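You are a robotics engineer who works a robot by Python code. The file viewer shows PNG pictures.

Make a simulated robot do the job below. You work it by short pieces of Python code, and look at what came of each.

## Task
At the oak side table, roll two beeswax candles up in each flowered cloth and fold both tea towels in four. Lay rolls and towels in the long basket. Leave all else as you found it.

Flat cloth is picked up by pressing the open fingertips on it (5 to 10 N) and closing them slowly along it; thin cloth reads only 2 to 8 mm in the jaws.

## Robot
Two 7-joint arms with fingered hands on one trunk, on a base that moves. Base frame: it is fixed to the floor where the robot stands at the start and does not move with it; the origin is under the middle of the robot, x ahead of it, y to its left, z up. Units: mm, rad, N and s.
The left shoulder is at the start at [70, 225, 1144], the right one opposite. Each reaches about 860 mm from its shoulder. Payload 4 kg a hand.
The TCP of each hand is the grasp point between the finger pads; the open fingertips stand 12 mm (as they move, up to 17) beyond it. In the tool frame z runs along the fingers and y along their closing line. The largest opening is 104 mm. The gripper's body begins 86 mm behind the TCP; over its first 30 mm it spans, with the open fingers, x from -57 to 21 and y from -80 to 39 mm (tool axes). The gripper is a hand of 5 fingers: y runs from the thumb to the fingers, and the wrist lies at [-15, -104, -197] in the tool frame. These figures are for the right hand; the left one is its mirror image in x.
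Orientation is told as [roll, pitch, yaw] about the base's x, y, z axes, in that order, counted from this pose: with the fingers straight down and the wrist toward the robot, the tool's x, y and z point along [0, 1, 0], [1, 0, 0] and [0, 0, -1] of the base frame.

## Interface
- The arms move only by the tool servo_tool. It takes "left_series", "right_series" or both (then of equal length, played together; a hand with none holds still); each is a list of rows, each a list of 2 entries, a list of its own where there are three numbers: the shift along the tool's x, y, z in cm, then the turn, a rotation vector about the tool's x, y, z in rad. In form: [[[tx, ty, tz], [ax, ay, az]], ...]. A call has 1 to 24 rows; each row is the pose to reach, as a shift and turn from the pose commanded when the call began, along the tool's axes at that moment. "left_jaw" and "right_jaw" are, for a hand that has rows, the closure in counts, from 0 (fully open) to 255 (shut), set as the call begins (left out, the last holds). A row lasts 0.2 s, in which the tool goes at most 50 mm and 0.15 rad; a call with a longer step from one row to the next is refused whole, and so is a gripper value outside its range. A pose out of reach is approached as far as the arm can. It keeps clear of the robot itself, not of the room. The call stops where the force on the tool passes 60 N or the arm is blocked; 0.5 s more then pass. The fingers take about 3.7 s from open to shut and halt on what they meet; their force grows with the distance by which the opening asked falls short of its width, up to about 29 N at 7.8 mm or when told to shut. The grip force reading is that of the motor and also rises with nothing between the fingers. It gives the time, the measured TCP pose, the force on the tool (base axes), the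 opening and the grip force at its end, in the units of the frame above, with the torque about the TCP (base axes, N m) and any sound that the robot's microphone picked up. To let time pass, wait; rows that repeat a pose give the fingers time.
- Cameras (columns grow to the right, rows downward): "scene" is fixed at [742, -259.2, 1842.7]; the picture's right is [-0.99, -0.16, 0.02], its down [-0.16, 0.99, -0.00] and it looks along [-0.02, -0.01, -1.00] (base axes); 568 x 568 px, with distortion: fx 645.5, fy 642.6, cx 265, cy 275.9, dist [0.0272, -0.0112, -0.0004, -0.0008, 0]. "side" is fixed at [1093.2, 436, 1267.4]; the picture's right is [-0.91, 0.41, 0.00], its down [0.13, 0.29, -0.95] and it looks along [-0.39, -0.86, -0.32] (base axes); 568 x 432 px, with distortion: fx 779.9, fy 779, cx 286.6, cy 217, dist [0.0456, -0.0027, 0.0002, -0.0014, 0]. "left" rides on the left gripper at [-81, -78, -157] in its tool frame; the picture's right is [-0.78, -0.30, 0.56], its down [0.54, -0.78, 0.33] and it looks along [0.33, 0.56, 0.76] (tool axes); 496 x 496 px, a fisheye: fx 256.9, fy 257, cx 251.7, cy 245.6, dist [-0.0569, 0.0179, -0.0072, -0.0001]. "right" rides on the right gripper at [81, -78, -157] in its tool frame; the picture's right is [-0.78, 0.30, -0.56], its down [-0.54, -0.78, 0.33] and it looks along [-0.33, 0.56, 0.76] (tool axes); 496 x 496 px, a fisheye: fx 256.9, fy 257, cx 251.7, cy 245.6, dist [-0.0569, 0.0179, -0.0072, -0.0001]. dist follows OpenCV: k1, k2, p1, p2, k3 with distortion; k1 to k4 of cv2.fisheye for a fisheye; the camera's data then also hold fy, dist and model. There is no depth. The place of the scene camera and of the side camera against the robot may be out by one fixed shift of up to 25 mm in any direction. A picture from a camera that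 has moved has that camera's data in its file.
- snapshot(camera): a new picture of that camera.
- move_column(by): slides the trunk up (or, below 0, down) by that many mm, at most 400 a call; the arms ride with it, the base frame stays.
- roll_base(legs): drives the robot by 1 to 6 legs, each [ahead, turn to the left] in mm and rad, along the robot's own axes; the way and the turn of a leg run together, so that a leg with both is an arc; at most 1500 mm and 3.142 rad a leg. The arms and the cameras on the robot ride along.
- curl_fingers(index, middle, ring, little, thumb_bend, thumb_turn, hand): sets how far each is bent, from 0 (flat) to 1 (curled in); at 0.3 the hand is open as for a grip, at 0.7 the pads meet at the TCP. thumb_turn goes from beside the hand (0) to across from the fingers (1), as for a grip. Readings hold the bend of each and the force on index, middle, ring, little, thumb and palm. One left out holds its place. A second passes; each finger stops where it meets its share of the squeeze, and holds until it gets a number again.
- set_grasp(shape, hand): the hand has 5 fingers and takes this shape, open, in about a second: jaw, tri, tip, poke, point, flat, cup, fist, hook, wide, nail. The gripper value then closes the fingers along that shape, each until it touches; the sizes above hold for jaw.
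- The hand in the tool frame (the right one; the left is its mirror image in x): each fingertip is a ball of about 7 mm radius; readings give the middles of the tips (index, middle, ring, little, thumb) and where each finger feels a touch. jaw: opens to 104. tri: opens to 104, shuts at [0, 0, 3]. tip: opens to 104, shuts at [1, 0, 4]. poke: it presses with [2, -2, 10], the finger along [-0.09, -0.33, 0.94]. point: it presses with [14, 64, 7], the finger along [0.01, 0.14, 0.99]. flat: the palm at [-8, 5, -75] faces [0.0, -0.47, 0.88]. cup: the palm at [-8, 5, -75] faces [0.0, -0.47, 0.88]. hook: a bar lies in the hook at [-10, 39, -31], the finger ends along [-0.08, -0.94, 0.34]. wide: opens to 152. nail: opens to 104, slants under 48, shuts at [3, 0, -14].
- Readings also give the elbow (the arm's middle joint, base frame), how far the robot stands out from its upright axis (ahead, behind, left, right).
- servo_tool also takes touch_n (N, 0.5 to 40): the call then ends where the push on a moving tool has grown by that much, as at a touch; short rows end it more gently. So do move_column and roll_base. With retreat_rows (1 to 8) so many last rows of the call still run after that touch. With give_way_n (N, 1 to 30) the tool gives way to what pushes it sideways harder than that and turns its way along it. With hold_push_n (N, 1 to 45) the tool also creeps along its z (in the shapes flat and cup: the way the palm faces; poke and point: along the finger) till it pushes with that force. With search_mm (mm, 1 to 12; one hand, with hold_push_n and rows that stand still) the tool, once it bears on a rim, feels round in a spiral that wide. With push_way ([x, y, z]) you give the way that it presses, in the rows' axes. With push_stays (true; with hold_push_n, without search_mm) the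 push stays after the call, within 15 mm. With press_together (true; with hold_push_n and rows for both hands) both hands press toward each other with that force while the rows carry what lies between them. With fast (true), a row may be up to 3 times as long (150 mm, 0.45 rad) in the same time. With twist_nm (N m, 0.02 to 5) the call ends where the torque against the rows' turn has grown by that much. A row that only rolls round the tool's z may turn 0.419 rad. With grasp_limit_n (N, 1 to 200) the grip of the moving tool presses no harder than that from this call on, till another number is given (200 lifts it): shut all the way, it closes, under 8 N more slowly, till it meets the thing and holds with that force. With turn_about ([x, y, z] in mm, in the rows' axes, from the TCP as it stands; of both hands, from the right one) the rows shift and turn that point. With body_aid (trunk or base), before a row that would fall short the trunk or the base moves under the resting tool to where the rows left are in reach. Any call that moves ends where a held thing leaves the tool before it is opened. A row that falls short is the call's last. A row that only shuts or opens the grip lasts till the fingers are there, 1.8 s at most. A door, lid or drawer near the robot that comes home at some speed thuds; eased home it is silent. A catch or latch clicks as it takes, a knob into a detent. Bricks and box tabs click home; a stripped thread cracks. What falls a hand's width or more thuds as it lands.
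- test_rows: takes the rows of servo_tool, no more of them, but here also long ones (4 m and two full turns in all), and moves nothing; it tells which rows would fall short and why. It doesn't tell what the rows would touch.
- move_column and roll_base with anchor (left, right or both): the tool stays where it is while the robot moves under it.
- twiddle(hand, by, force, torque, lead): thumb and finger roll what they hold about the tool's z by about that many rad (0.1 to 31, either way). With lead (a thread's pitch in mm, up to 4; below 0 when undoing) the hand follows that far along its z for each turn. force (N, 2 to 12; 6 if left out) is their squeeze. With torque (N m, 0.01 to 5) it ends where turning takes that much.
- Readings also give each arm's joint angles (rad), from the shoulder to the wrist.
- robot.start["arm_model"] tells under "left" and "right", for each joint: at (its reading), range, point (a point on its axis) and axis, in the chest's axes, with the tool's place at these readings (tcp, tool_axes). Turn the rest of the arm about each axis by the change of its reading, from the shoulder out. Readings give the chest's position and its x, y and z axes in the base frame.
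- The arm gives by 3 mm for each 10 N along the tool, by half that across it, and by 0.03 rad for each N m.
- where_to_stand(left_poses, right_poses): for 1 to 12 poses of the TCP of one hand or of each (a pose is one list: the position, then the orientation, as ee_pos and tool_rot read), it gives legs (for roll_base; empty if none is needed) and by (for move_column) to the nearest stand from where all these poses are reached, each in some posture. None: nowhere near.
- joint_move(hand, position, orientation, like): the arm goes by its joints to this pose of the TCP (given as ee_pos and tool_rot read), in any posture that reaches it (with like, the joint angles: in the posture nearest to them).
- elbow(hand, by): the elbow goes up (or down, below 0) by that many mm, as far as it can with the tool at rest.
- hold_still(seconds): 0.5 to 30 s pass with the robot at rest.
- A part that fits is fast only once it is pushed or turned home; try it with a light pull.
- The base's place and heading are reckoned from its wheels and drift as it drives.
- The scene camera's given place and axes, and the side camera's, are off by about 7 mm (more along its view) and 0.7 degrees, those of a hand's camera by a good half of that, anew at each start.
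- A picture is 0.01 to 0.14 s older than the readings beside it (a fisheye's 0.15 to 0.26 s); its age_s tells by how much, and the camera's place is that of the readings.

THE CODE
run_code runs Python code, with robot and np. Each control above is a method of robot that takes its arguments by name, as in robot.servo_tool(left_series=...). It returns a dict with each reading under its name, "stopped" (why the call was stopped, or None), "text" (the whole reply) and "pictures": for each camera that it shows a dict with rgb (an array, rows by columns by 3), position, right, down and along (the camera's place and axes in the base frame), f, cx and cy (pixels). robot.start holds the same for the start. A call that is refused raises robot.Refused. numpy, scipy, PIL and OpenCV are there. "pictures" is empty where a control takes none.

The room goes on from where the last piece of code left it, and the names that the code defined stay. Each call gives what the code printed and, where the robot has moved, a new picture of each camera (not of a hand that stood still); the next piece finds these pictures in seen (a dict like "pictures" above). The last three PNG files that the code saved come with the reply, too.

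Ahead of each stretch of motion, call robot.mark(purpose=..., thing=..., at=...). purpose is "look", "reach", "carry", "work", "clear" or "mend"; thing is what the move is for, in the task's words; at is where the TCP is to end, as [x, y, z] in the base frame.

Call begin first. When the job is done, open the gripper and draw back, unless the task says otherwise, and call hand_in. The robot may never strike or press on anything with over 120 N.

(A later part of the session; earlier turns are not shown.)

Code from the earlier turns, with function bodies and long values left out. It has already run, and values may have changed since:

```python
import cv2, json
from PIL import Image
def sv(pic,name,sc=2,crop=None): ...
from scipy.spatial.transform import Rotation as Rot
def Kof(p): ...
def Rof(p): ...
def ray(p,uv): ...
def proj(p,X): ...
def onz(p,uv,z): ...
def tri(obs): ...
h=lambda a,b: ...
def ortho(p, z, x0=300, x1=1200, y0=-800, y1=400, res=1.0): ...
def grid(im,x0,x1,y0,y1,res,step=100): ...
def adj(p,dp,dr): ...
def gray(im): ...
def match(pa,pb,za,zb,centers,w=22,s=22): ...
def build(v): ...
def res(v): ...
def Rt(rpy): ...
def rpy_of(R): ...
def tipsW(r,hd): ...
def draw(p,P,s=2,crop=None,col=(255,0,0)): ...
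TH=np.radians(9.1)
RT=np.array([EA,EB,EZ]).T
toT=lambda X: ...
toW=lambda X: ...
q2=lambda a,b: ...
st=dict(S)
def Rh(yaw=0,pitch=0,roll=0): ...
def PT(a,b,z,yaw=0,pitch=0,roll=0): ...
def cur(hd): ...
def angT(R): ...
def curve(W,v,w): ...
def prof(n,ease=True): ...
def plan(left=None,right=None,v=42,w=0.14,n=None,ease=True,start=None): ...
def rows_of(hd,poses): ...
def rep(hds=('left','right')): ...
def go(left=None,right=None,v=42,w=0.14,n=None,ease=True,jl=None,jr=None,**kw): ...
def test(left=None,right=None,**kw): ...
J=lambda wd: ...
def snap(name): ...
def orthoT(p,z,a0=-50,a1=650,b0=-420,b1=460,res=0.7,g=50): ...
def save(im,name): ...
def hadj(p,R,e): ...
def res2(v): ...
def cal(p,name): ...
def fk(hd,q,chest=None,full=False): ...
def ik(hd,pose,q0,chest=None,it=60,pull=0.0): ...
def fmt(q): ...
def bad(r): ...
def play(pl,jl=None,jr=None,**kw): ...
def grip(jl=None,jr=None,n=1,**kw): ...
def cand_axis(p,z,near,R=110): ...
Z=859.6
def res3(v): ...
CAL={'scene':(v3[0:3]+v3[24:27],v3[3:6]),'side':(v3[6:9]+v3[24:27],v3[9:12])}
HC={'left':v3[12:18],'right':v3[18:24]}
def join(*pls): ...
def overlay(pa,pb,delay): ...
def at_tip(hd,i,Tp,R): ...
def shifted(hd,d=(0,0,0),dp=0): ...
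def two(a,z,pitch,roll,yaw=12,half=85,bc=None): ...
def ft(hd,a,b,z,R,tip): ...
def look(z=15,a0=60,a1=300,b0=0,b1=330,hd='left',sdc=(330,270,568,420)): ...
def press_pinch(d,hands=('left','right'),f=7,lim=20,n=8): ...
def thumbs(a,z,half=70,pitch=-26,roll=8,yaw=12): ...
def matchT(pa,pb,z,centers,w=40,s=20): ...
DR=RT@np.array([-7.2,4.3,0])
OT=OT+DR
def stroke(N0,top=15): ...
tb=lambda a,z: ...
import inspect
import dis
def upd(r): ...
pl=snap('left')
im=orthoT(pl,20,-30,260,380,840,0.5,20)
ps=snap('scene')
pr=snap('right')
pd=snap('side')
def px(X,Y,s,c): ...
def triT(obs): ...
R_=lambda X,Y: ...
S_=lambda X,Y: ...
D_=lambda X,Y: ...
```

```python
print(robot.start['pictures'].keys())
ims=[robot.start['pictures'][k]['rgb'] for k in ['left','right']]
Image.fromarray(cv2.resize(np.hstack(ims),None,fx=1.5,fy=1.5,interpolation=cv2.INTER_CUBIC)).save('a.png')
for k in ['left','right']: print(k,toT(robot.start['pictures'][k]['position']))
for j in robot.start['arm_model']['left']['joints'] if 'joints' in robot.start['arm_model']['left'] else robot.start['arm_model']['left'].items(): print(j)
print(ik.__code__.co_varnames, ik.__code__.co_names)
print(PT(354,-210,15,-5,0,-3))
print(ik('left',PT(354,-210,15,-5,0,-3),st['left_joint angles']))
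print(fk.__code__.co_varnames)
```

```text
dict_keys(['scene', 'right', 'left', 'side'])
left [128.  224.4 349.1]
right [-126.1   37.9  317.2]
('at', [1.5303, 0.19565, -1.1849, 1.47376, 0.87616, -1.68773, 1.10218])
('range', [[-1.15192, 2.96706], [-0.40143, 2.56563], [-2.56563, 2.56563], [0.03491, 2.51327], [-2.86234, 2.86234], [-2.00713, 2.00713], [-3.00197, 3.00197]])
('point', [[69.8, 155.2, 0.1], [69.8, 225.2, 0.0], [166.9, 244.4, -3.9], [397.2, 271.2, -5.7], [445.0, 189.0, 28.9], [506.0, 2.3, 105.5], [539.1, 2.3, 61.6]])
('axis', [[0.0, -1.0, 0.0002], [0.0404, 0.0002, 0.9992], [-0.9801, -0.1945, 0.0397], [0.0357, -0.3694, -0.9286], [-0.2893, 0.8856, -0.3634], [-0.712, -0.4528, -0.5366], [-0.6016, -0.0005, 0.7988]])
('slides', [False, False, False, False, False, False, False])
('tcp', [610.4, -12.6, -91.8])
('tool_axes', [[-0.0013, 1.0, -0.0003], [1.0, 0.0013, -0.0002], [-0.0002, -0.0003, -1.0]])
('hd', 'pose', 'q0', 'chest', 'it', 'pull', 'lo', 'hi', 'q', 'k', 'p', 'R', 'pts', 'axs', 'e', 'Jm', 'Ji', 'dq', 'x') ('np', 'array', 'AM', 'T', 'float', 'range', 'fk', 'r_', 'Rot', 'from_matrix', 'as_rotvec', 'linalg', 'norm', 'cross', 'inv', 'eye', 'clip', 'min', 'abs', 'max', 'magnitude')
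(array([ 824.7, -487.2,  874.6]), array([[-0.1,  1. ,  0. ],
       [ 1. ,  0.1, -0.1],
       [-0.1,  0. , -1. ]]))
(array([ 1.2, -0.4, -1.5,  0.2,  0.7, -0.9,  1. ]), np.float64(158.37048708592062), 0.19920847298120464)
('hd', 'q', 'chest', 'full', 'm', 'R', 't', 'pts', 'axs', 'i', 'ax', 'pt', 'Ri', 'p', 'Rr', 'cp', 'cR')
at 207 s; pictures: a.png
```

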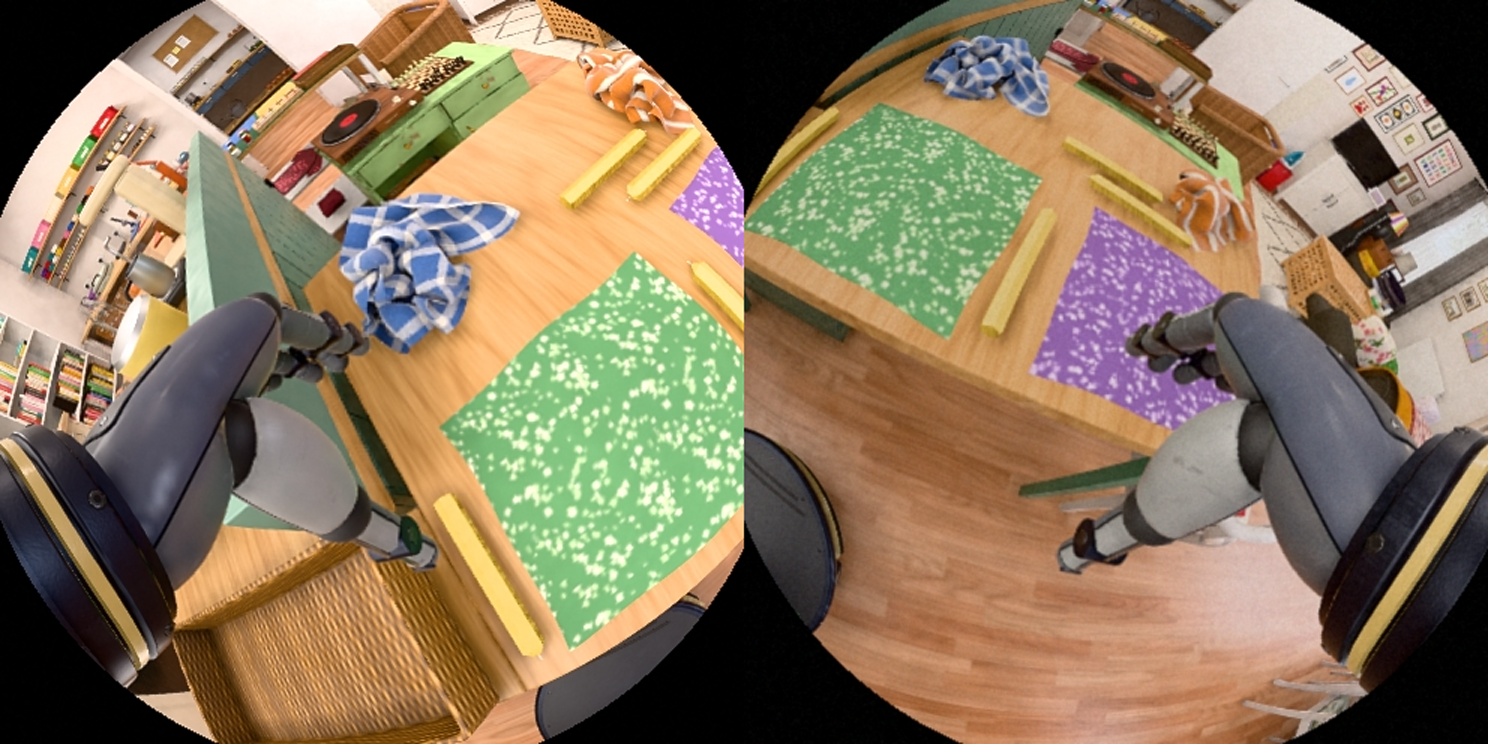

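```python
def chest_now(): return (np.array(st['chest position'],float), np.array(st['chest axes'],float).T)
def chest_at(a,b,z,head=0):
    return (toW([a,b,z]), RT@Rot.from_euler('z',head,degrees=True).as_matrix())
print(RT, toT(st['chest position']))
for ch in [chest_now(), (chest_now()[0],chest_now()[1].T)]:
    try:
        o=fk('left',st['left_joint angles'],ch); print(np.round(o[0],1), st['left_ee_pos'])
    except Exception as e: print(e)
np.set_printoptions(precision=2,suppress=True)
def reach(hd,poses,ch,q0=None,show=True):
    q=np.array(st[hd+'_joint angles'] if q0 is None else q0)
    for P_ in poses:
        q,e1,e2=ik(hd,P_,q,ch,it=120)
        if show:
            o=fk(hd,q,ch,True); pts_=o[2]
            print(hd,np.round(toT(P_[0])),np.round(q,2),round(e1,1),round(e2,3),'elbow',np.round(toT(pts_[3])))
    return q
ch=chest_at(-236,8,390)
qL=reach('left',[PT(150,400,160),PT(230,150,130),PT(310,-140,80,-8),PT(354,-210,15,-3,0,-3),PT(368,-210,15,-3,0,-3)],ch)
qR=reach('right',[PT(405,-385,120,10,-10),PT(492,-345,25,10,-25,10),PT(492,-345,25,40,-25,0)],ch)
```

```text
[[ 1.  -0.2  0. ]
 [ 0.2  1.   0. ]
 [ 0.   0.   1. ]] [-289.     3.4  390.1]
[ 476.   236.9 1009.8] [476.2, 236.6, 1009.8]
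[ 666.6   90.7 1009.7] [476.2, 236.6, 1009.8]
left [150. 400. 160.] [ 1.11  1.83 -1.31  2.36  1.08 -0.84  0.76] 0.0 0.0 elbow [-222.  557.  424.]
left [230. 150. 130.] [ 1.14  0.83 -1.33  2.27  0.67 -1.56  1.35] 0.0 0.0 elbow [ 50. 465. 296.]
left [ 310. -140.   80.] [ 1.18 -0.07 -1.45  1.37  0.55 -1.43  1.29] 0.1 0.0 elbow [138. 192. 268.]
left [ 354. -210.   15.] [ 1.13 -0.38 -1.49  0.72  0.51 -1.12  1.27] 7.6 0.01 elbow [105.  92. 264.]
left [ 368. -210.   15.] [ 1.16 -0.38 -1.53  0.62  0.58 -1.06  1.25] 34.7 0.045 elbow [108.  92. 272.]
right [ 405. -385.  120.] [ 0.93  1.1  -0.96  1.51  1.14 -0.77  0.21] 0.0 0.0 elbow [ -28. -503.  301.]
right [ 492. -345.   25.] [ 0.84  0.76 -0.94  0.97  1.8  -0.34 -0.59] 0.1 0.0 elbow [  27. -434.  232.]
right [ 492. -345.   25.] [ 0.98  0.56 -0.69  0.46  2.02 -0.92 -1.49] 0.1 0.0 elbow [  79. -382.  243.]
at 207 s; pictures: none, as the robot has not moved
```

```python
def pair(a,b,z,psi,half,toe=12,pitch=0,roll=3,toeR=None):
    u=np.array([-np.sin(np.radians(psi)),np.cos(np.radians(psi))])
    tR=toe if toeR is None else toeR
    return PT(a+half*u[0],b+half*u[1],z,psi-toe,pitch,-roll), PT(a-half*u[0],b-half*u[1],z,psi+tR,pitch,roll)
ch=chest_at(-229,-3,390,-12)
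qL=reach('left',[PT(230,150,130,-12),PT(310,-140,80,-8),PT(354,-210,15,-3,0,-3),PT(368,-210,15,-3,0,-3)],ch)
qR=reach('right',[PT(330,-520,120,0,-10),PT(400,-400,80,0,-10),PT(492,-345,25,10,-25,10)],ch)
seq=[pair(300,-100,200,0,130,30,-25),pair(130,-100,440,0,130,30,-55),pair(200,-100,330,0,130,30,-45),pair(350,-100,150,0,130,30,-35),pair(480,-100,25,0,130,30,-25),
     pair(280,-100,15,0,115),pair(200,-60,230,-45,115,pitch=-20),pair(330,-180,25,-45,115,pitch=-15),pair(260,-110,60,0,100),pair(260,-110,15,45,85)]
qL=reach('left',[s_[0] for s_ in seq],ch,qL); qR=reach('right',[s_[1] for s_ in seq],ch,qR)
```

```text
left [230. 150. 130.] [ 1.12  1.29 -1.36  2.46  0.71 -1.29  1.26] 0.0 0.0 elbow [ 51. 486. 345.]
left [ 310. -140.   80.] [ 1.17  0.24 -1.43  1.65  0.54 -1.54  1.43] 0.1 0.0 elbow [192. 200. 265.]
left [ 354. -210.   15.] [ 1.11 -0.01 -1.45  1.16  0.47 -1.31  1.44] 0.0 0.0 elbow [171. 119. 245.]
left [ 368. -210.   15.] [ 1.12 -0.02 -1.45  1.1   0.48 -1.28  1.41] 0.0 0.0 elbow [172. 115. 248.]
right [ 330. -520.  120.] [ 0.95  1.06 -0.96  1.44  1.19 -0.77  0.12] 0.0 0.0 elbow [-118. -542.  297.]
right [ 400. -400.   80.] [ 1.    0.75 -1.07  1.37  0.85 -0.81  0.43] 0.0 0.0 elbow [ -38. -491.  262.]
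right [ 492. -345.   25.] [ 0.99  0.42 -1.02  0.72  1.83 -0.4  -0.75] 0.1 0.0 elbow [  27. -408.  231.]
left [300.  30. 200.] [ 1.23  1.09 -1.41  2.35  0.39 -0.98  1.25] 0.0 0.0 elbow [103. 446. 336.]
left [130.  30. 440.] [ 2.33  2.55 -1.39  2.49  1.45 -0.67  0.73] 372.2 0.756 elbow [-261.  440.  213.]
left [200.  30. 330.] [ 2.54  1.24 -2.51  2.49  0.1  -1.12  1.83] 182.7 0.385 elbow [ 29. 487. 479.]
left [350.  30. 150.] [ 1.9   0.83 -2.49  2.15 -0.36 -0.88  2.25] 0.0 0.0 elbow [154. 387. 449.]
left [480.  30.  25.] [ 1.57  0.59 -2.38  1.42 -0.46 -0.44  2.49] 0.0 0.0 elbow [198. 311. 377.]
left [280.  15.  15.] [ 1.83  0.4  -2.55  2.02  0.5  -0.88  2.26] 0.2 0.0 elbow [206. 255. 453.]
left [281.  21. 230.] [ 2.35  0.93 -2.55  2.2   0.76 -0.15  1.15] 7.8 0.017 elbow [ 95. 422. 524.]
left [411. -99.  25.] [ 1.56  0.4  -2.24  1.32  0.59 -0.02  1.24] 0.0 0.0 elbow [213. 250. 374.]
left [260. -10.  60.] [ 1.45  0.67 -1.9   2.11  0.59 -1.26  1.73] 0.0 0.0 elbow [188. 332. 350.]
left [200. -50.  15.] [ 1.17  0.27 -1.76  1.92  0.67 -1.93  2.47] 0.0 0.0 elbow [190. 207. 260.]
right [ 300. -230.  200.] [ 1.25  1.   -1.36  1.98  1.07 -0.53  0.41] 0.0 0.0 elbow [ -81. -538.  333.]
right [ 130. -230.  440.] [ 1.32  1.65 -0.94  2.49  0.97 -0.24  0.94] 47.1 0.09 elbow [-283. -559.  404.]
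right [ 200. -230.  330.] [ 1.22  1.39 -1.18  2.42  0.73 -0.32  0.88] 0.0 0.0 elbow [-200. -567.  371.]
right [ 350. -230.  150.] [ 1.22  0.91 -1.53  1.77  0.64 -0.15  0.74] 0.0 0.0 elbow [ -59. -523.  316.]
right [ 480. -230.   25.] [ 1.46  0.27 -2.37  0.83  0.95  0.35  1.03] 0.0 0.0 elbow [  89. -375.  340.]
right [ 280. -215.   15.] [ 1.3   0.71 -1.78  1.8   0.72 -0.79  1.06] 0.0 0.0 elbow [  -3. -487.  316.]
right [ 119. -141.  230.] [ 1.98  0.13 -1.87  2.49  1.16 -1.99  2.68] 2.4 0.009 elbow [  86. -324.  516.]
right [ 249. -261.   25.] [ 1.69  0.39 -2.44  2.01  0.45 -1.37  2.5 ] 0.0 0.0 elbow [  72. -412.  411.]
right [ 260. -210.   60.] [ 1.96  0.44 -2.55  1.94  0.55 -0.49  1.84] 0.2 0.0 elbow [  46. -426.  488.]
right [ 320. -170.   15.] [ 1.75  0.25 -2.55  1.35  0.03  0.33  1.76] 0.3 0.0 elbow [  91. -374.  432.]
at 207 s; pictures: none, as the robot has not moved
```

```python
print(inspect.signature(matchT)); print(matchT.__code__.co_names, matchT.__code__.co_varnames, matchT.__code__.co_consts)
print(CAL); print('HC',HC); print('DR',DR); print('OT',OT,'TH',TH,'Z',Z)
dis.dis(cal)
dis.dis(toT); dis.dis(toW); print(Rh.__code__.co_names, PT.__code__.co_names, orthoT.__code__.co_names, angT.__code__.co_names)
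```

```text
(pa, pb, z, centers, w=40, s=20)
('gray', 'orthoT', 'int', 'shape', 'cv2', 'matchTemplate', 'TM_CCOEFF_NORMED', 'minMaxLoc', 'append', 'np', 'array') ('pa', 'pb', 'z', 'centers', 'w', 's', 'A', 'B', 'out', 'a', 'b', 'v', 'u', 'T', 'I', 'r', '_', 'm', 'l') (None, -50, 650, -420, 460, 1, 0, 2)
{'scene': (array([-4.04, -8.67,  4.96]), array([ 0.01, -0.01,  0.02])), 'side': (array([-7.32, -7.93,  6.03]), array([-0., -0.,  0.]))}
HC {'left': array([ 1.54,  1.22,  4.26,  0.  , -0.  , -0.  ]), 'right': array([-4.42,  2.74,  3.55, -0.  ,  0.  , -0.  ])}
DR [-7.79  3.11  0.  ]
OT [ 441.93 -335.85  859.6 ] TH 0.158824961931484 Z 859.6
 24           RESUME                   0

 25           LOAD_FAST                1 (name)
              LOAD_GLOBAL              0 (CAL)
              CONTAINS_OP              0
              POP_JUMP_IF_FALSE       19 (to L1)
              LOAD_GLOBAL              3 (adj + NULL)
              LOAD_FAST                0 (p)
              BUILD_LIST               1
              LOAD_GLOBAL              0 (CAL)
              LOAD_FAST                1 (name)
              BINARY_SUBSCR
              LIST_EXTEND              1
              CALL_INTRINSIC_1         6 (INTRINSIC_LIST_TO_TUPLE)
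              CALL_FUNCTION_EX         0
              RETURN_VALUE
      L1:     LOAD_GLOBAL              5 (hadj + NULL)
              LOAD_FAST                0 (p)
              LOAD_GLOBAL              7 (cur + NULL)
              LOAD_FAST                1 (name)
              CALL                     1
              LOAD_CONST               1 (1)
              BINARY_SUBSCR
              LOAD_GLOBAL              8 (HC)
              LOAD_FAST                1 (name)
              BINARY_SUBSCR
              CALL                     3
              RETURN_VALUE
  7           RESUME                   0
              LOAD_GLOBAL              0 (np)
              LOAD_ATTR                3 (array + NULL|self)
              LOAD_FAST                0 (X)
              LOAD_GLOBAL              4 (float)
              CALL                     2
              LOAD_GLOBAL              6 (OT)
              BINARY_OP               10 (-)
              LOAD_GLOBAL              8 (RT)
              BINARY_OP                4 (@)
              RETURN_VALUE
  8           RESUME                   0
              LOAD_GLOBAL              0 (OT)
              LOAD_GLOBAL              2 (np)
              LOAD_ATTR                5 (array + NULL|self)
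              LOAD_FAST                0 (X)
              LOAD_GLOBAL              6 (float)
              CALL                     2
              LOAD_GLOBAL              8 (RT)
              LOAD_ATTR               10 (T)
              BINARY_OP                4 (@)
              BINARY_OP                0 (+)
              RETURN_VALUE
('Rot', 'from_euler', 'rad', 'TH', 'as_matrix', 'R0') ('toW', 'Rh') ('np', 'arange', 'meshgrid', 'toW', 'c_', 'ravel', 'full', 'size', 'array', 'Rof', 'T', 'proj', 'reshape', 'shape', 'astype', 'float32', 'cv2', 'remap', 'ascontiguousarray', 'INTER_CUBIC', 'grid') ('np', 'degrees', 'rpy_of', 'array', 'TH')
at 207 s; pictures: none, as the robot has not moved
```

```python
robot.mark(purpose='reach',thing='orange tea towel',at=toW([300,-130,90]).tolist())
r=go(left=[PT(112,420,168,-2,0,0),PT(170,200,135,3,0,0),PT(280,30,95,7,0,-2)],jl=J(30),v=44); rep(['left'])
pl0=snap('left'); ps0=snap('scene')
if not bad(r):
    r=upd(robot.roll_base(legs=[[25,-0.26]])); rep()
    print(st['robot x, y, heading'], toT(st['chest position']))
pl1=snap('left'); ps1=snap('scene')
cs=[(a_,b_) for a_ in (120,200,280) for b_ in (-320,-250)]
print(matchT(pl1,ps1,0,cs))
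print(matchT(pl0,ps0,0,[(a_,b_) for a_ in (120,200,280) for b_ in (-170,-100)]))
save(np.hstack([orthoT(ps1,0,60,560,-400,0,0.6,50),orthoT(pl1,0,60,560,-400,0,0.6,50)]),'a.png')
```

```text
t 210.7 stopped: None
  left T [281.27  30.04  94.7 ] ypr [ 7.    0.   -2.12] F [-0.27 -1.07  0.5 ] w 28.3 g 0.0 ff [0.0, 0.0, 0.1, 0.0, 0.0, 0.0] elbow [ 71.44 331.73 278.4 ]
t 212.1 stopped: None
  left T [ 292.63 -119.64   94.6 ] ypr [-7.9  -0.11 -2.12] F [-0.83 -1.39  0.3 ] w 28.3 g 0.0 ff [0.1, 0.0, 0.0, 0.1, 0.0, 0.0] elbow [167.95 226.13 278.4 ]
  right T [ 247.19 -536.8   120.8 ] ypr [ -4.92 -10.08   0.11] F [-0.22 -1.99  0.6 ] w 29.4 g 0.2 ff [0.0, 0.1, 0.1, 0.1, 0.0, 0.0] elbow [-201.48 -550.21  305.4 ]
[178.7, -375.3, -0.09] [-264.65    1.32  390.  ]
[[ 120.   -320.     -4.     13.      0.48]
 [ 120.   -250.    -20.     -2.      0.11]
 [ 200.   -320.      7.      0.      0.16]
 [ 200.   -250.     20.      0.      0.27]
 [ 280.   -320.      0.      0.      0.96]
 [ 280.   -250.      0.     -1.      0.95]]
[[ 120.   -170.     20.    -13.      0.23]
 [ 120.   -100.     18.     20.      0.09]
 [ 200.   -170.    -14.      0.      0.25]
 [ 200.   -100.      0.     -1.      0.28]
 [ 280.   -170.     -4.     -1.      0.26]
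 [ 280.   -100.     -1.     -1.      0.95]]
at 212 s; pictures: scene, right, left, side, a.png
```

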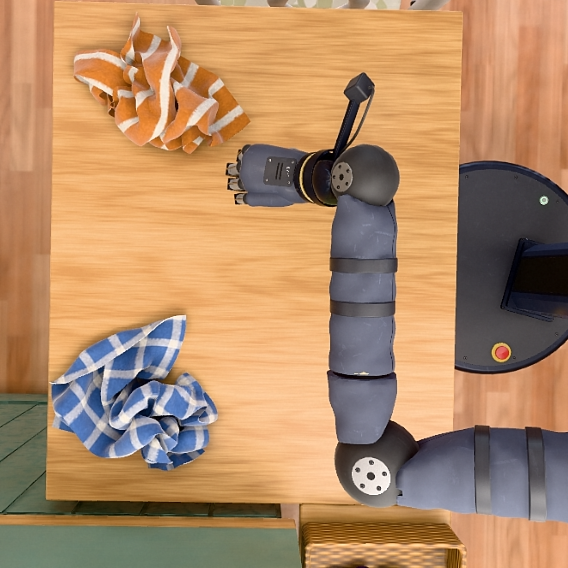

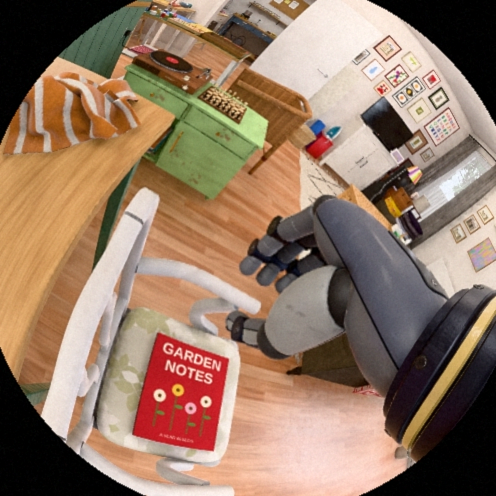

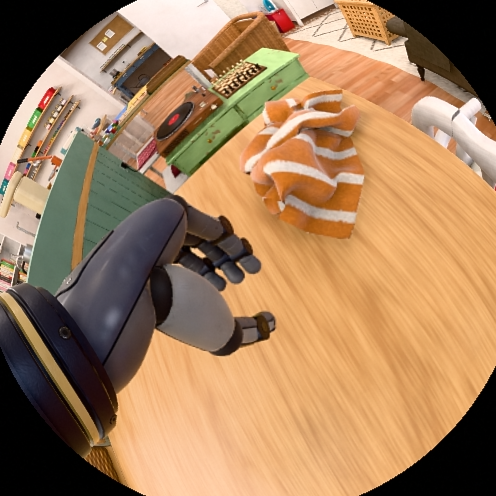

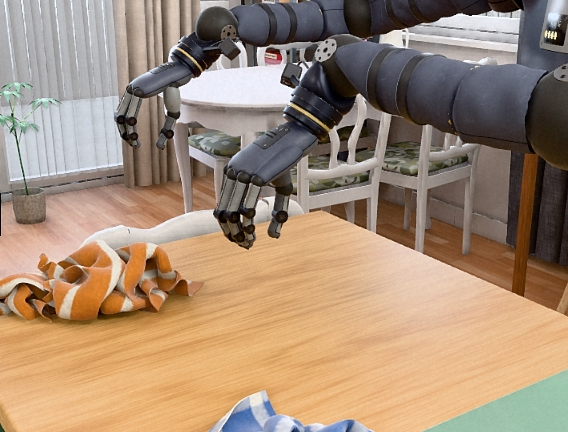

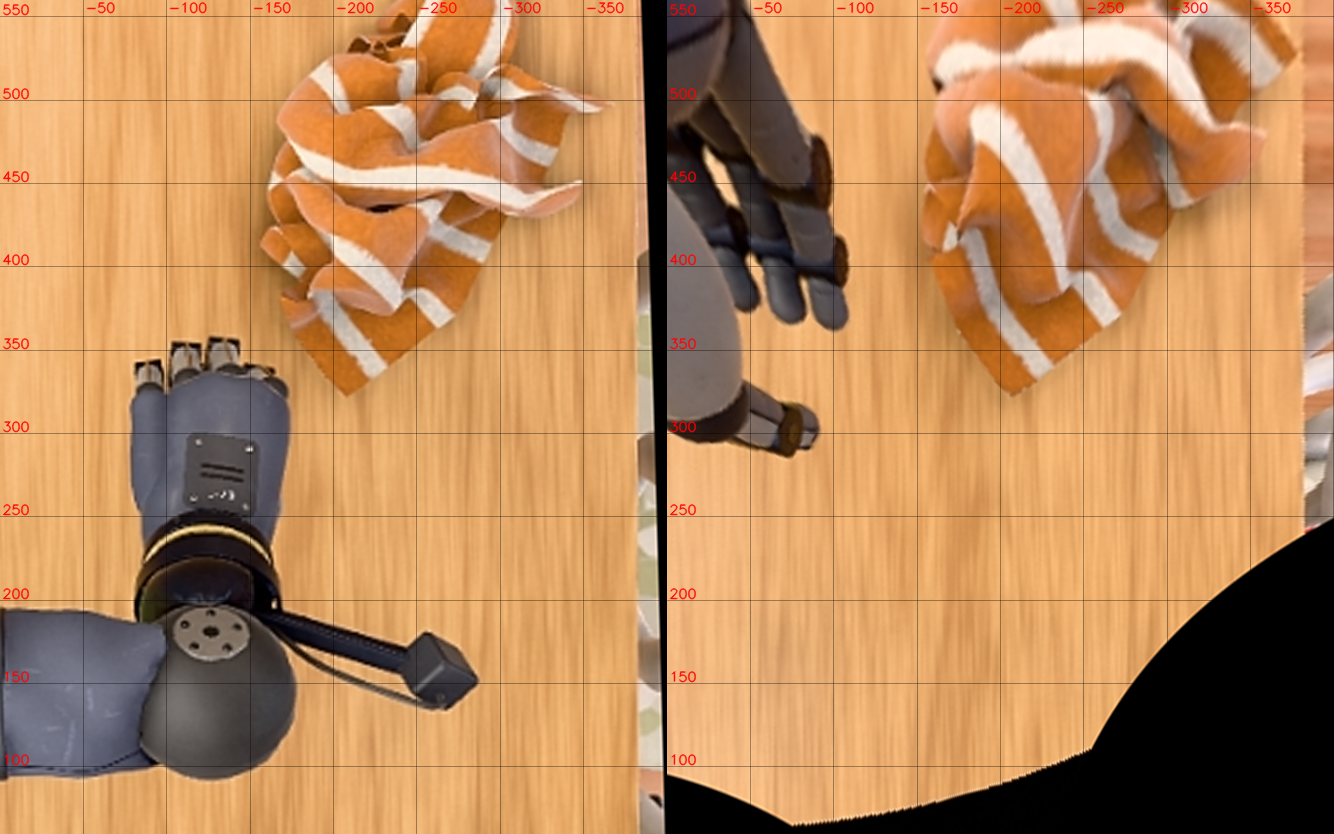

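```python
robot.mark(purpose='reach',thing='orange tea towel',at=toW([353,-204,16]).tolist())
r=go(left=[PT(318,-190,45,6,0,-3),PT(338,-205,23,10,-0.5,-3),PT(353,-204,16,10,-0.5,-3)],v=24); rep(['left'])
print(np.round([toT(t_) for t_ in tipsW(st,'left')],1))
look(5,280,440,-300,-130,'left',(100,220,260,330))
dis.dis(press_pinch)
```

```text
t 214.2 stopped: None
  left T [ 352.72 -204.2    15.8 ] ypr [ 9.92 -0.57 -2.81] F [-2.45 -0.72 -0.4 ] w 28.3 g 0.1 ff [0.1, 0.1, 0.0, 0.1, 0.0, 0.0] elbow [142.18  90.5  264.4 ]
[[ 375.4 -206.6   12.8]
 [ 373.  -190.2   12. ]
 [ 370.4 -172.9   14.5]
 [ 369.8 -158.5   25.8]
 [ 330.7 -208.4   12.3]]
   2            RESUME                   0

   4            BUILD_LIST               0
                LOAD_CONST               1 ((0, 0, 0))
                LIST_EXTEND              1
                BUILD_LIST               0
                LOAD_CONST               1 ((0, 0, 0))
                LIST_EXTEND              1
                BUILD_LIST               2
                BUILD_LIST               1
                LOAD_CONST               2 (6)
                BINARY_OP                5 (*)
                STORE_FAST               5 (z0)

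   5            LOAD_GLOBAL              1 (upd + NULL)
                LOAD_GLOBAL              2 (robot)
                LOAD_ATTR                4 (servo_tool)
                PUSH_NULL
                LOAD_CONST              14 (())
                BUILD_MAP                0
                LOAD_FAST                1 (hands)
                GET_ITER
                LOAD_FAST_AND_CLEAR      6 (hd)
                SWAP                     2
        L1:     BUILD_MAP                0
                SWAP                     2
                GET_ITER
        L2:     FOR_ITER                 8 (to L3)
                STORE_FAST_LOAD_FAST   102 (hd, hd)
                LOAD_CONST               3 ('_series')
                BINARY_OP                0 (+)
                LOAD_FAST                5 (z0)
                MAP_ADD                  2
                JUMP_BACKWARD           10 (to L2)
        L3:     END_FOR
                POP_TOP
        L4:     SWAP                     2
                STORE_FAST               6 (hd)
                DICT_MERGE               1
                LOAD_CONST               4 ('hold_push_n')
                LOAD_FAST                2 (f)
                BUILD_MAP                1
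                DICT_MERGE               1
                CALL_FUNCTION_EX         1
                CALL                     1
                STORE_FAST               7 (r)
                LOAD_GLOBAL              7 (rep + NULL)
                LOAD_FAST                1 (hands)
                CALL                     1
                POP_TOP

   6            LOAD_GLOBAL              9 (plan + NULL)
                LOAD_CONST              14 (())
                BUILD_MAP                0
                LOAD_FAST                1 (hands)
                GET_ITER
                LOAD_FAST_AND_CLEAR      6 (hd)
                SWAP                     2
        L5:     BUILD_MAP                0
                SWAP                     2
                GET_ITER
        L6:     FOR_ITER                40 (to L9)
                STORE_FAST_LOAD_FAST   102 (hd, hd)
                LOAD_GLOBAL             11 (shifted + NULL)
                LOAD_FAST                6 (hd)
                LOAD_GLOBAL             13 (isinstance + NULL)
                LOAD_FAST                0 (d)
                LOAD_GLOBAL             14 (dict)
                CALL                     2
                TO_BOOL
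                POP_JUMP_IF_FALSE        4 (to L7)
                LOAD_FAST_LOAD_FAST      6 (d, hd)
                BINARY_SUBSCR
                JUMP_FORWARD             1 (to L8)
        L7:     LOAD_FAST                0 (d)
        L8:     CALL                     2
                MAP_ADD                  2
                JUMP_BACKWARD           42 (to L6)
        L9:     END_FOR
                POP_TOP
       L10:     SWAP                     2
                STORE_FAST               6 (hd)
                DICT_MERGE               1
                LOAD_FAST                4 (n)
                LOAD_CONST               5 (False)
                LOAD_CONST               6 (('n', 'ease'))
                BUILD_CONST_KEY_MAP      2
                DICT_MERGE               1
                CALL_FUNCTION_EX         1
                STORE_FAST               8 (pl)

   7            LOAD_FAST                8 (pl)
                LOAD_ATTR               17 (items + NULL|self)
                CALL                     0
                GET_ITER
                LOAD_FAST_AND_CLEAR      9 (k)
                LOAD_FAST_AND_CLEAR     10 (P)
                SWAP                     3
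       L11:     BUILD_MAP                0
                SWAP                     2
                GET_ITER
       L12:     FOR_ITER                17 (to L13)
                UNPACK_SEQUENCE          2
                STORE_FAST_STORE_FAST  154 (k, P)
                LOAD_FAST_LOAD_FAST    154 (k, P)
                LOAD_FAST               10 (P)
                LOAD_CONST               7 (-1)
                BINARY_SUBSCR
                BUILD_LIST               1
                LOAD_CONST               8 (2)
                BINARY_OP                5 (*)
                BINARY_OP                0 (+)
                MAP_ADD                  2
                JUMP_BACKWARD           19 (to L12)
       L13:     END_FOR
                POP_TOP
       L14:     STORE_FAST               8 (pl)
                STORE_FAST               9 (k)
                STORE_FAST              10 (P)

   8            LOAD_GLOBAL             19 (play + NULL)
                LOAD_FAST                8 (pl)
                LOAD_CONST               9 ('left')
                LOAD_FAST                1 (hands)
                CONTAINS_OP              0
                POP_JUMP_IF_FALSE        2 (to L15)
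                LOAD_CONST              10 (255)
                JUMP_FORWARD             1 (to L16)
       L15:     LOAD_CONST              11 (None)
       L16:     LOAD_CONST              12 ('right')
                LOAD_FAST                1 (hands)
                CONTAINS_OP              0
                POP_JUMP_IF_FALSE        2 (to L17)
                LOAD_CONST              10 (255)
                JUMP_FORWARD             1 (to L18)
       L17:     LOAD_CONST              11 (None)
       L18:     LOAD_FAST_LOAD_FAST     35 (f, lim)
                LOAD_CONST              13 (('jl', 'jr', 'hold_push_n', 'grasp_limit_n'))
                CALL_KW                  5
                STORE_FAST               7 (r)
                LOAD_GLOBAL              7 (rep + NULL)
                LOAD_FAST                1 (hands)
                CALL                     1
                POP_TOP

   9            LOAD_FAST                7 (r)
                RETURN_VALUE

  --   L19:     SWAP                     2
                POP_TOP

   5            SWAP                     2
                STORE_FAST               6 (hd)
                RERAISE                  0

  --   L20:     SWAP                     2
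                POP_TOP

   6            SWAP                     2
                STORE_FAST               6 (hd)
                RERAISE                  0

  --   L21:     SWAP                     2
                POP_TOP

   7            SWAP                     3
                STORE_FAST              10 (P)
                STORE_FAST               9 (k)
                RERAISE                  0
ExceptionTable:
  L1 to L4 -> L19 [8]
  L5 to L10 -> L20 [6]
  L11 to L14 -> L21 [3]
at 214 s; pictures: scene, left, side, b.png, c.png
```

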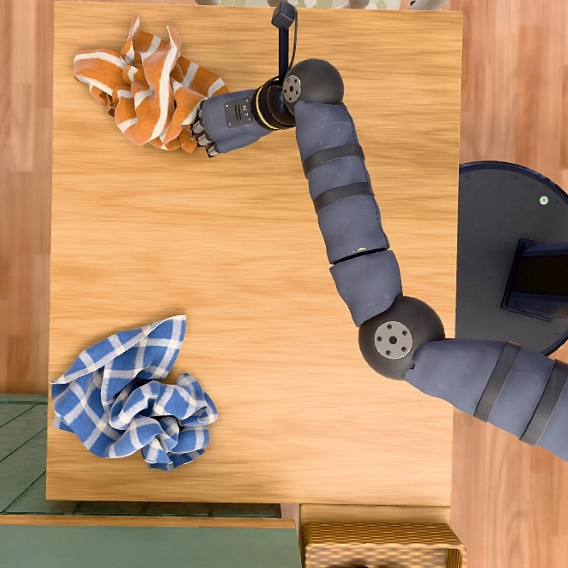

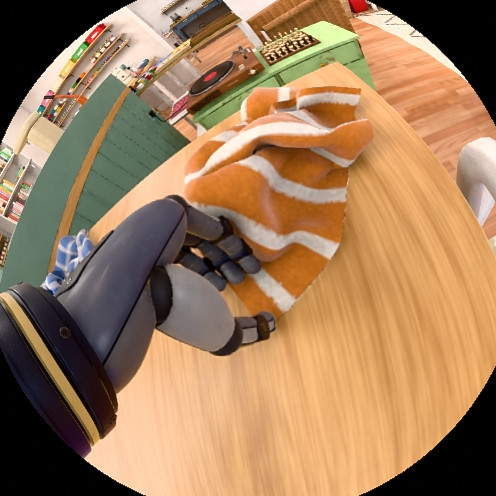

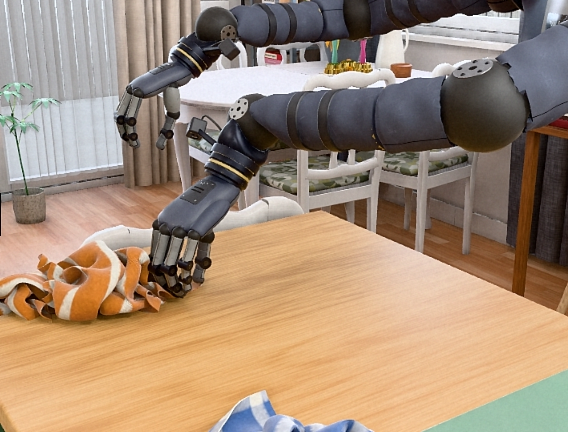

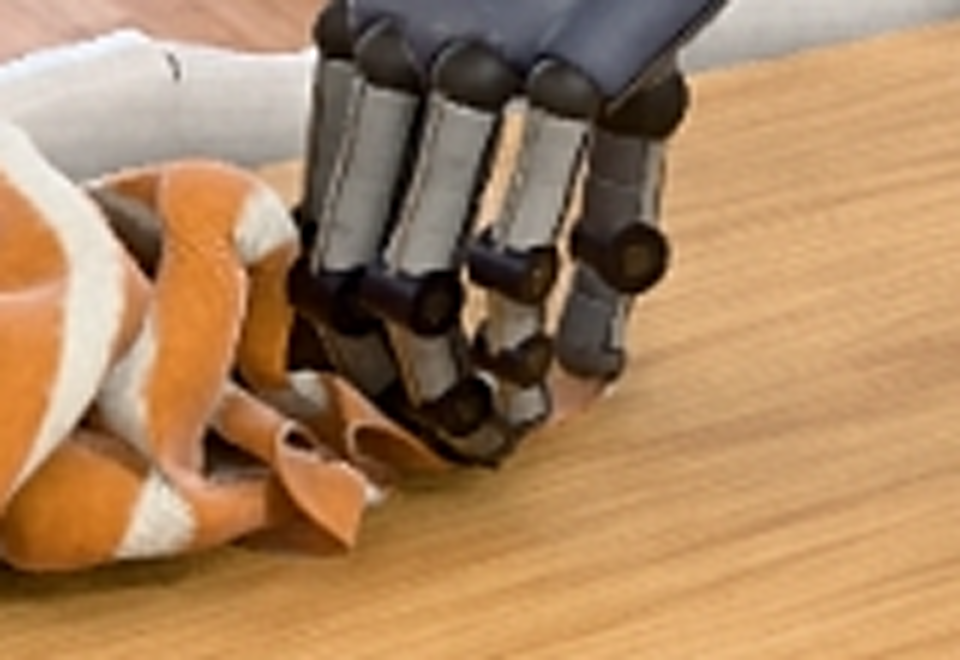

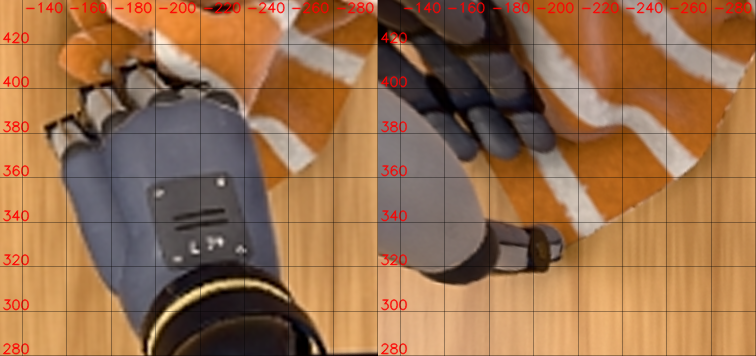

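```python
def pinch(d,hands,pre=None,f=7,lim=20,n=8,npress=5):
    g_=lambda x,hd: x[hd] if isinstance(x,dict) else x
    if pre is None: pre=(0,0,0)
    pl_=plan(**{hd:[shifted(hd,np.array(g_(pre,hd),float)+[0,0,-0.3])] for hd in hands},n=2,ease=False)
    pl_={k:P_+[P_[-1]]*(npress-2) for k,P_ in pl_.items()}
    r=play(pl_,hold_push_n=f); rep(hands)
    if bad(r): return r
    pl_=plan(**{hd:[shifted(hd,g_(d,hd))] for hd in hands},n=n,ease=False)
    pl_={k:P_+[P_[-1]]*2 for k,P_ in pl_.items()}
    r=play(pl_,jl=255 if 'left' in hands else None,jr=255 if 'right' in hands else None,hold_push_n=f,grasp_limit_n=lim); rep(hands)
    return r
print(np.round(toT(shifted('left',(10,2,0))[0]),1))
robot.mark(purpose='work',thing='orange tea towel',at=toW([364,-200,11]).tolist())
r=pinch((9,2,0),['left'],pre=(2,2,0),n=6)
if not bad(r):
    r=go(left=[PT(355,-195,35,8,-3,-3),PT(320,-160,50,4,-6,-3)],v=20); rep(['left'])
look(5,250,600,-380,-100,'left',(0,200,300,340))
```

```text
[ 362.7 -202.2   15.8]
t 215.7 stopped: None
  left T [ 355.16 -204.09   13.  ] ypr [ 9.81 -0.8  -2.92] F [-1.83 -1.33  7.1 ] w 30.1 g 0.0 ff [0.0, 0.0, 0.0, 0.0, 0.0, 0.0] elbow [142.02  89.52 262.4 ]
t 217.8 stopped: None
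  left T [ 363.87 -200.93   13.9 ] ypr [ 9.81 -0.8  -2.92] F [-2.09  0.23  7.5 ] w 0.0 g 20.1 ff [0.0, 0.0, 0.1, 0.0, 0.0, 0.0] elbow [141.86  88.53 264.4 ]
t 219.5 stopped: None
  left T [ 320.17 -160.2    45.2 ] ypr [ 4.08 -5.61 -3.21] F [ 0.04 -0.41  0.7 ] w 0.0 g 19.8 ff [0.0, 0.1, 0.0, 0.0, 0.0, 0.0] elbow [161.94 163.29 266.4 ]
at 220 s; pictures: scene, left, side, b.png, c.png
```

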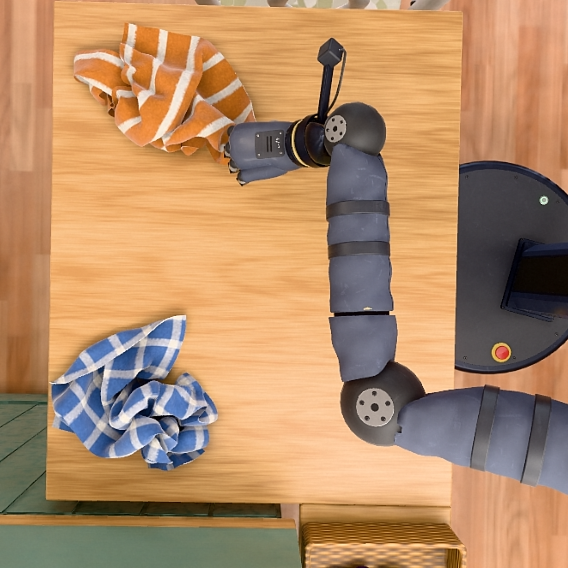

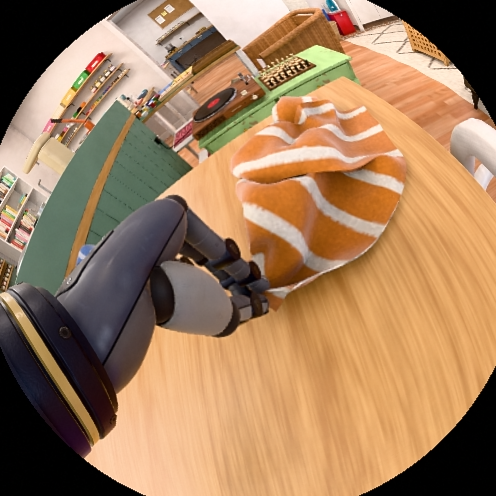

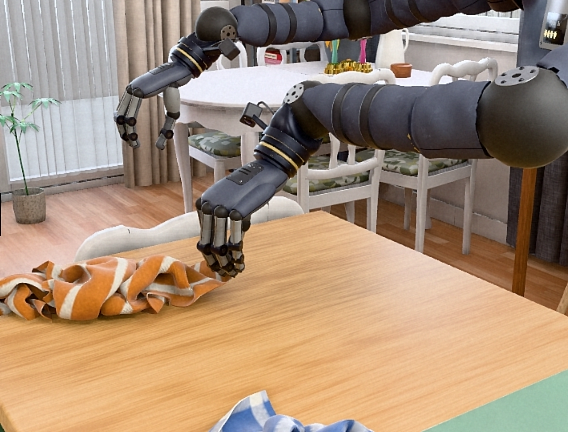

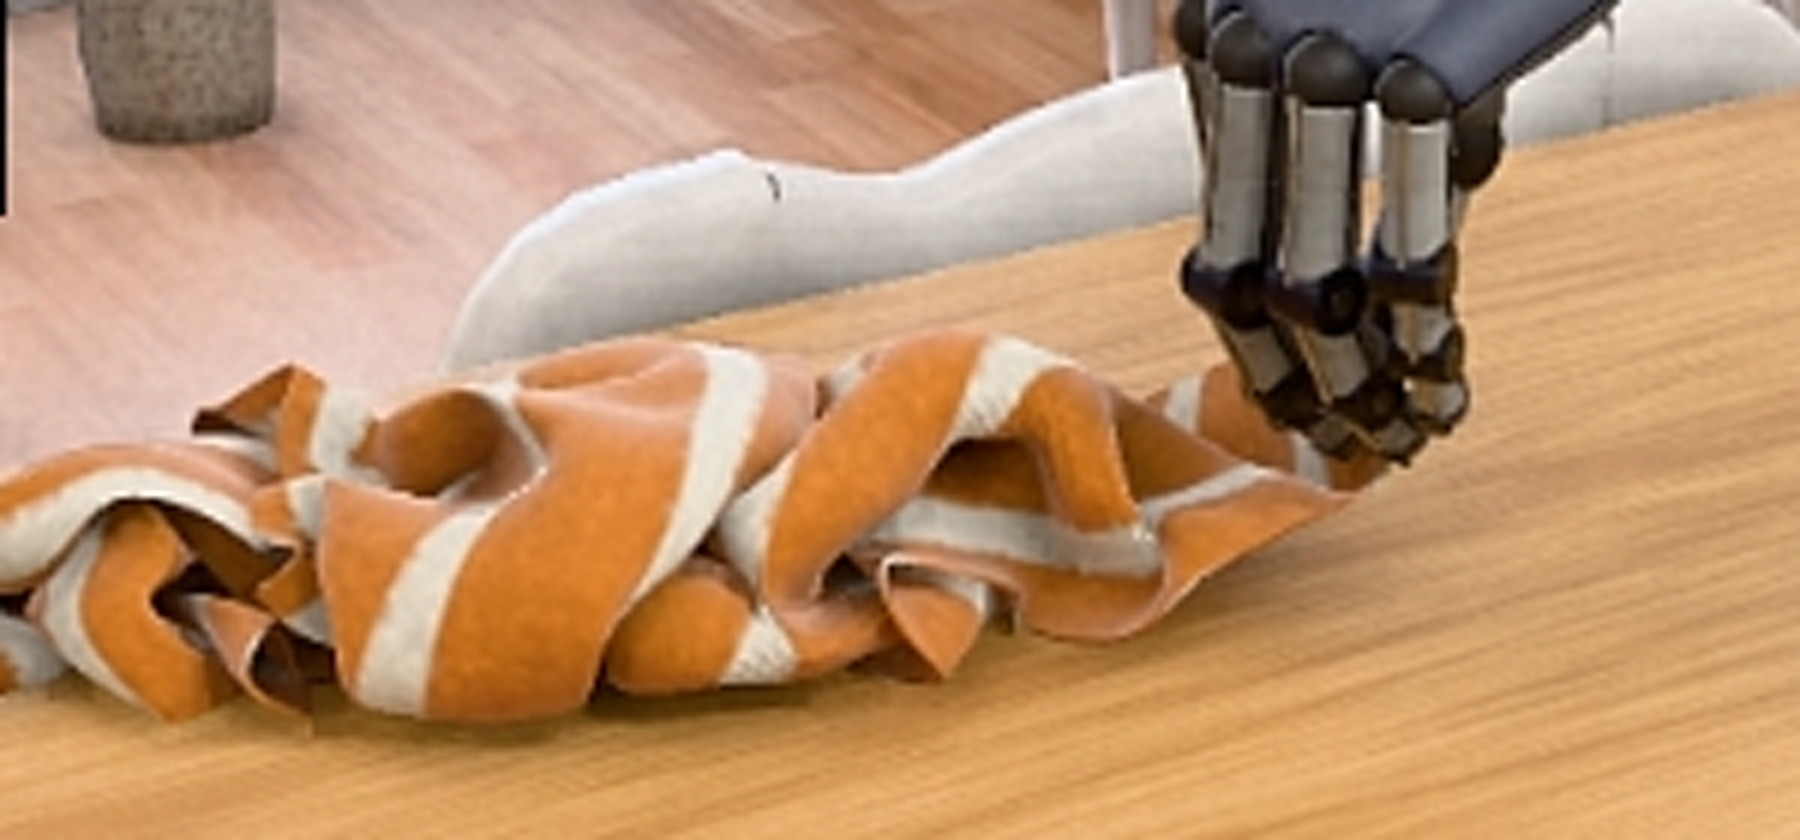

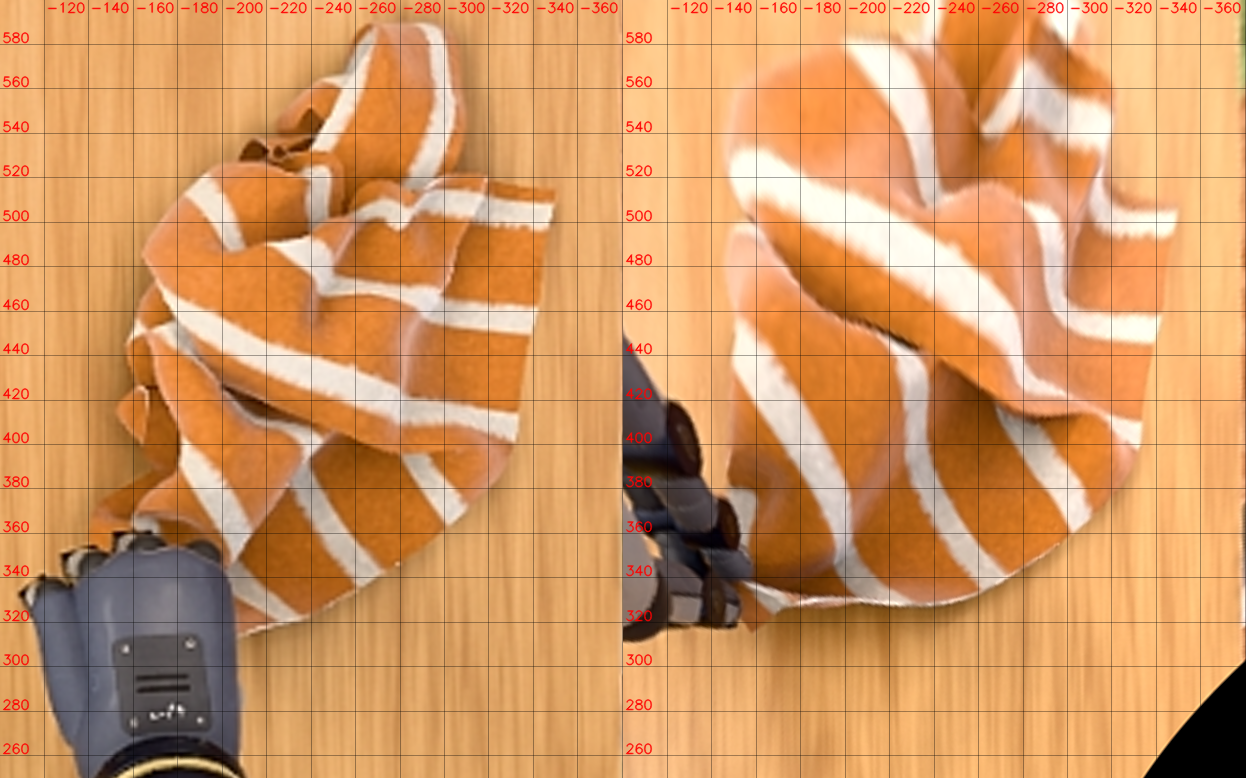

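```python
robot.mark(purpose='work',thing='orange tea towel',at=toW([215,-30,40]).tolist())
r=go(left=[PT(265,-115,45,0,-8,-3),PT(215,-30,40,-5,-12,-3)],v=28); rep(['left'])
ps=snap('scene'); pl=snap('left')
save(np.hstack([orthoT(ps,3,170,620,-380,20,0.55,50),orthoT(pl,3,170,620,-380,20,0.55,50)]),'a.png')
sv(snap('side'),'b.png',4,(0,200,400,360))
```

```text
t 221.7 stopped: None
  left T [214.75 -29.89  40.5 ] ypr [ -4.69 -11.97  -2.81] F [-0.89 -2.39  0.1 ] w 0.0 g 19.2 ff [0.0, 0.1, 0.1, 0.0, 0.0, 0.1] elbow [144.27 305.88 259.4 ]
at 222 s; pictures: scene, left, side, a.png, b.png
```

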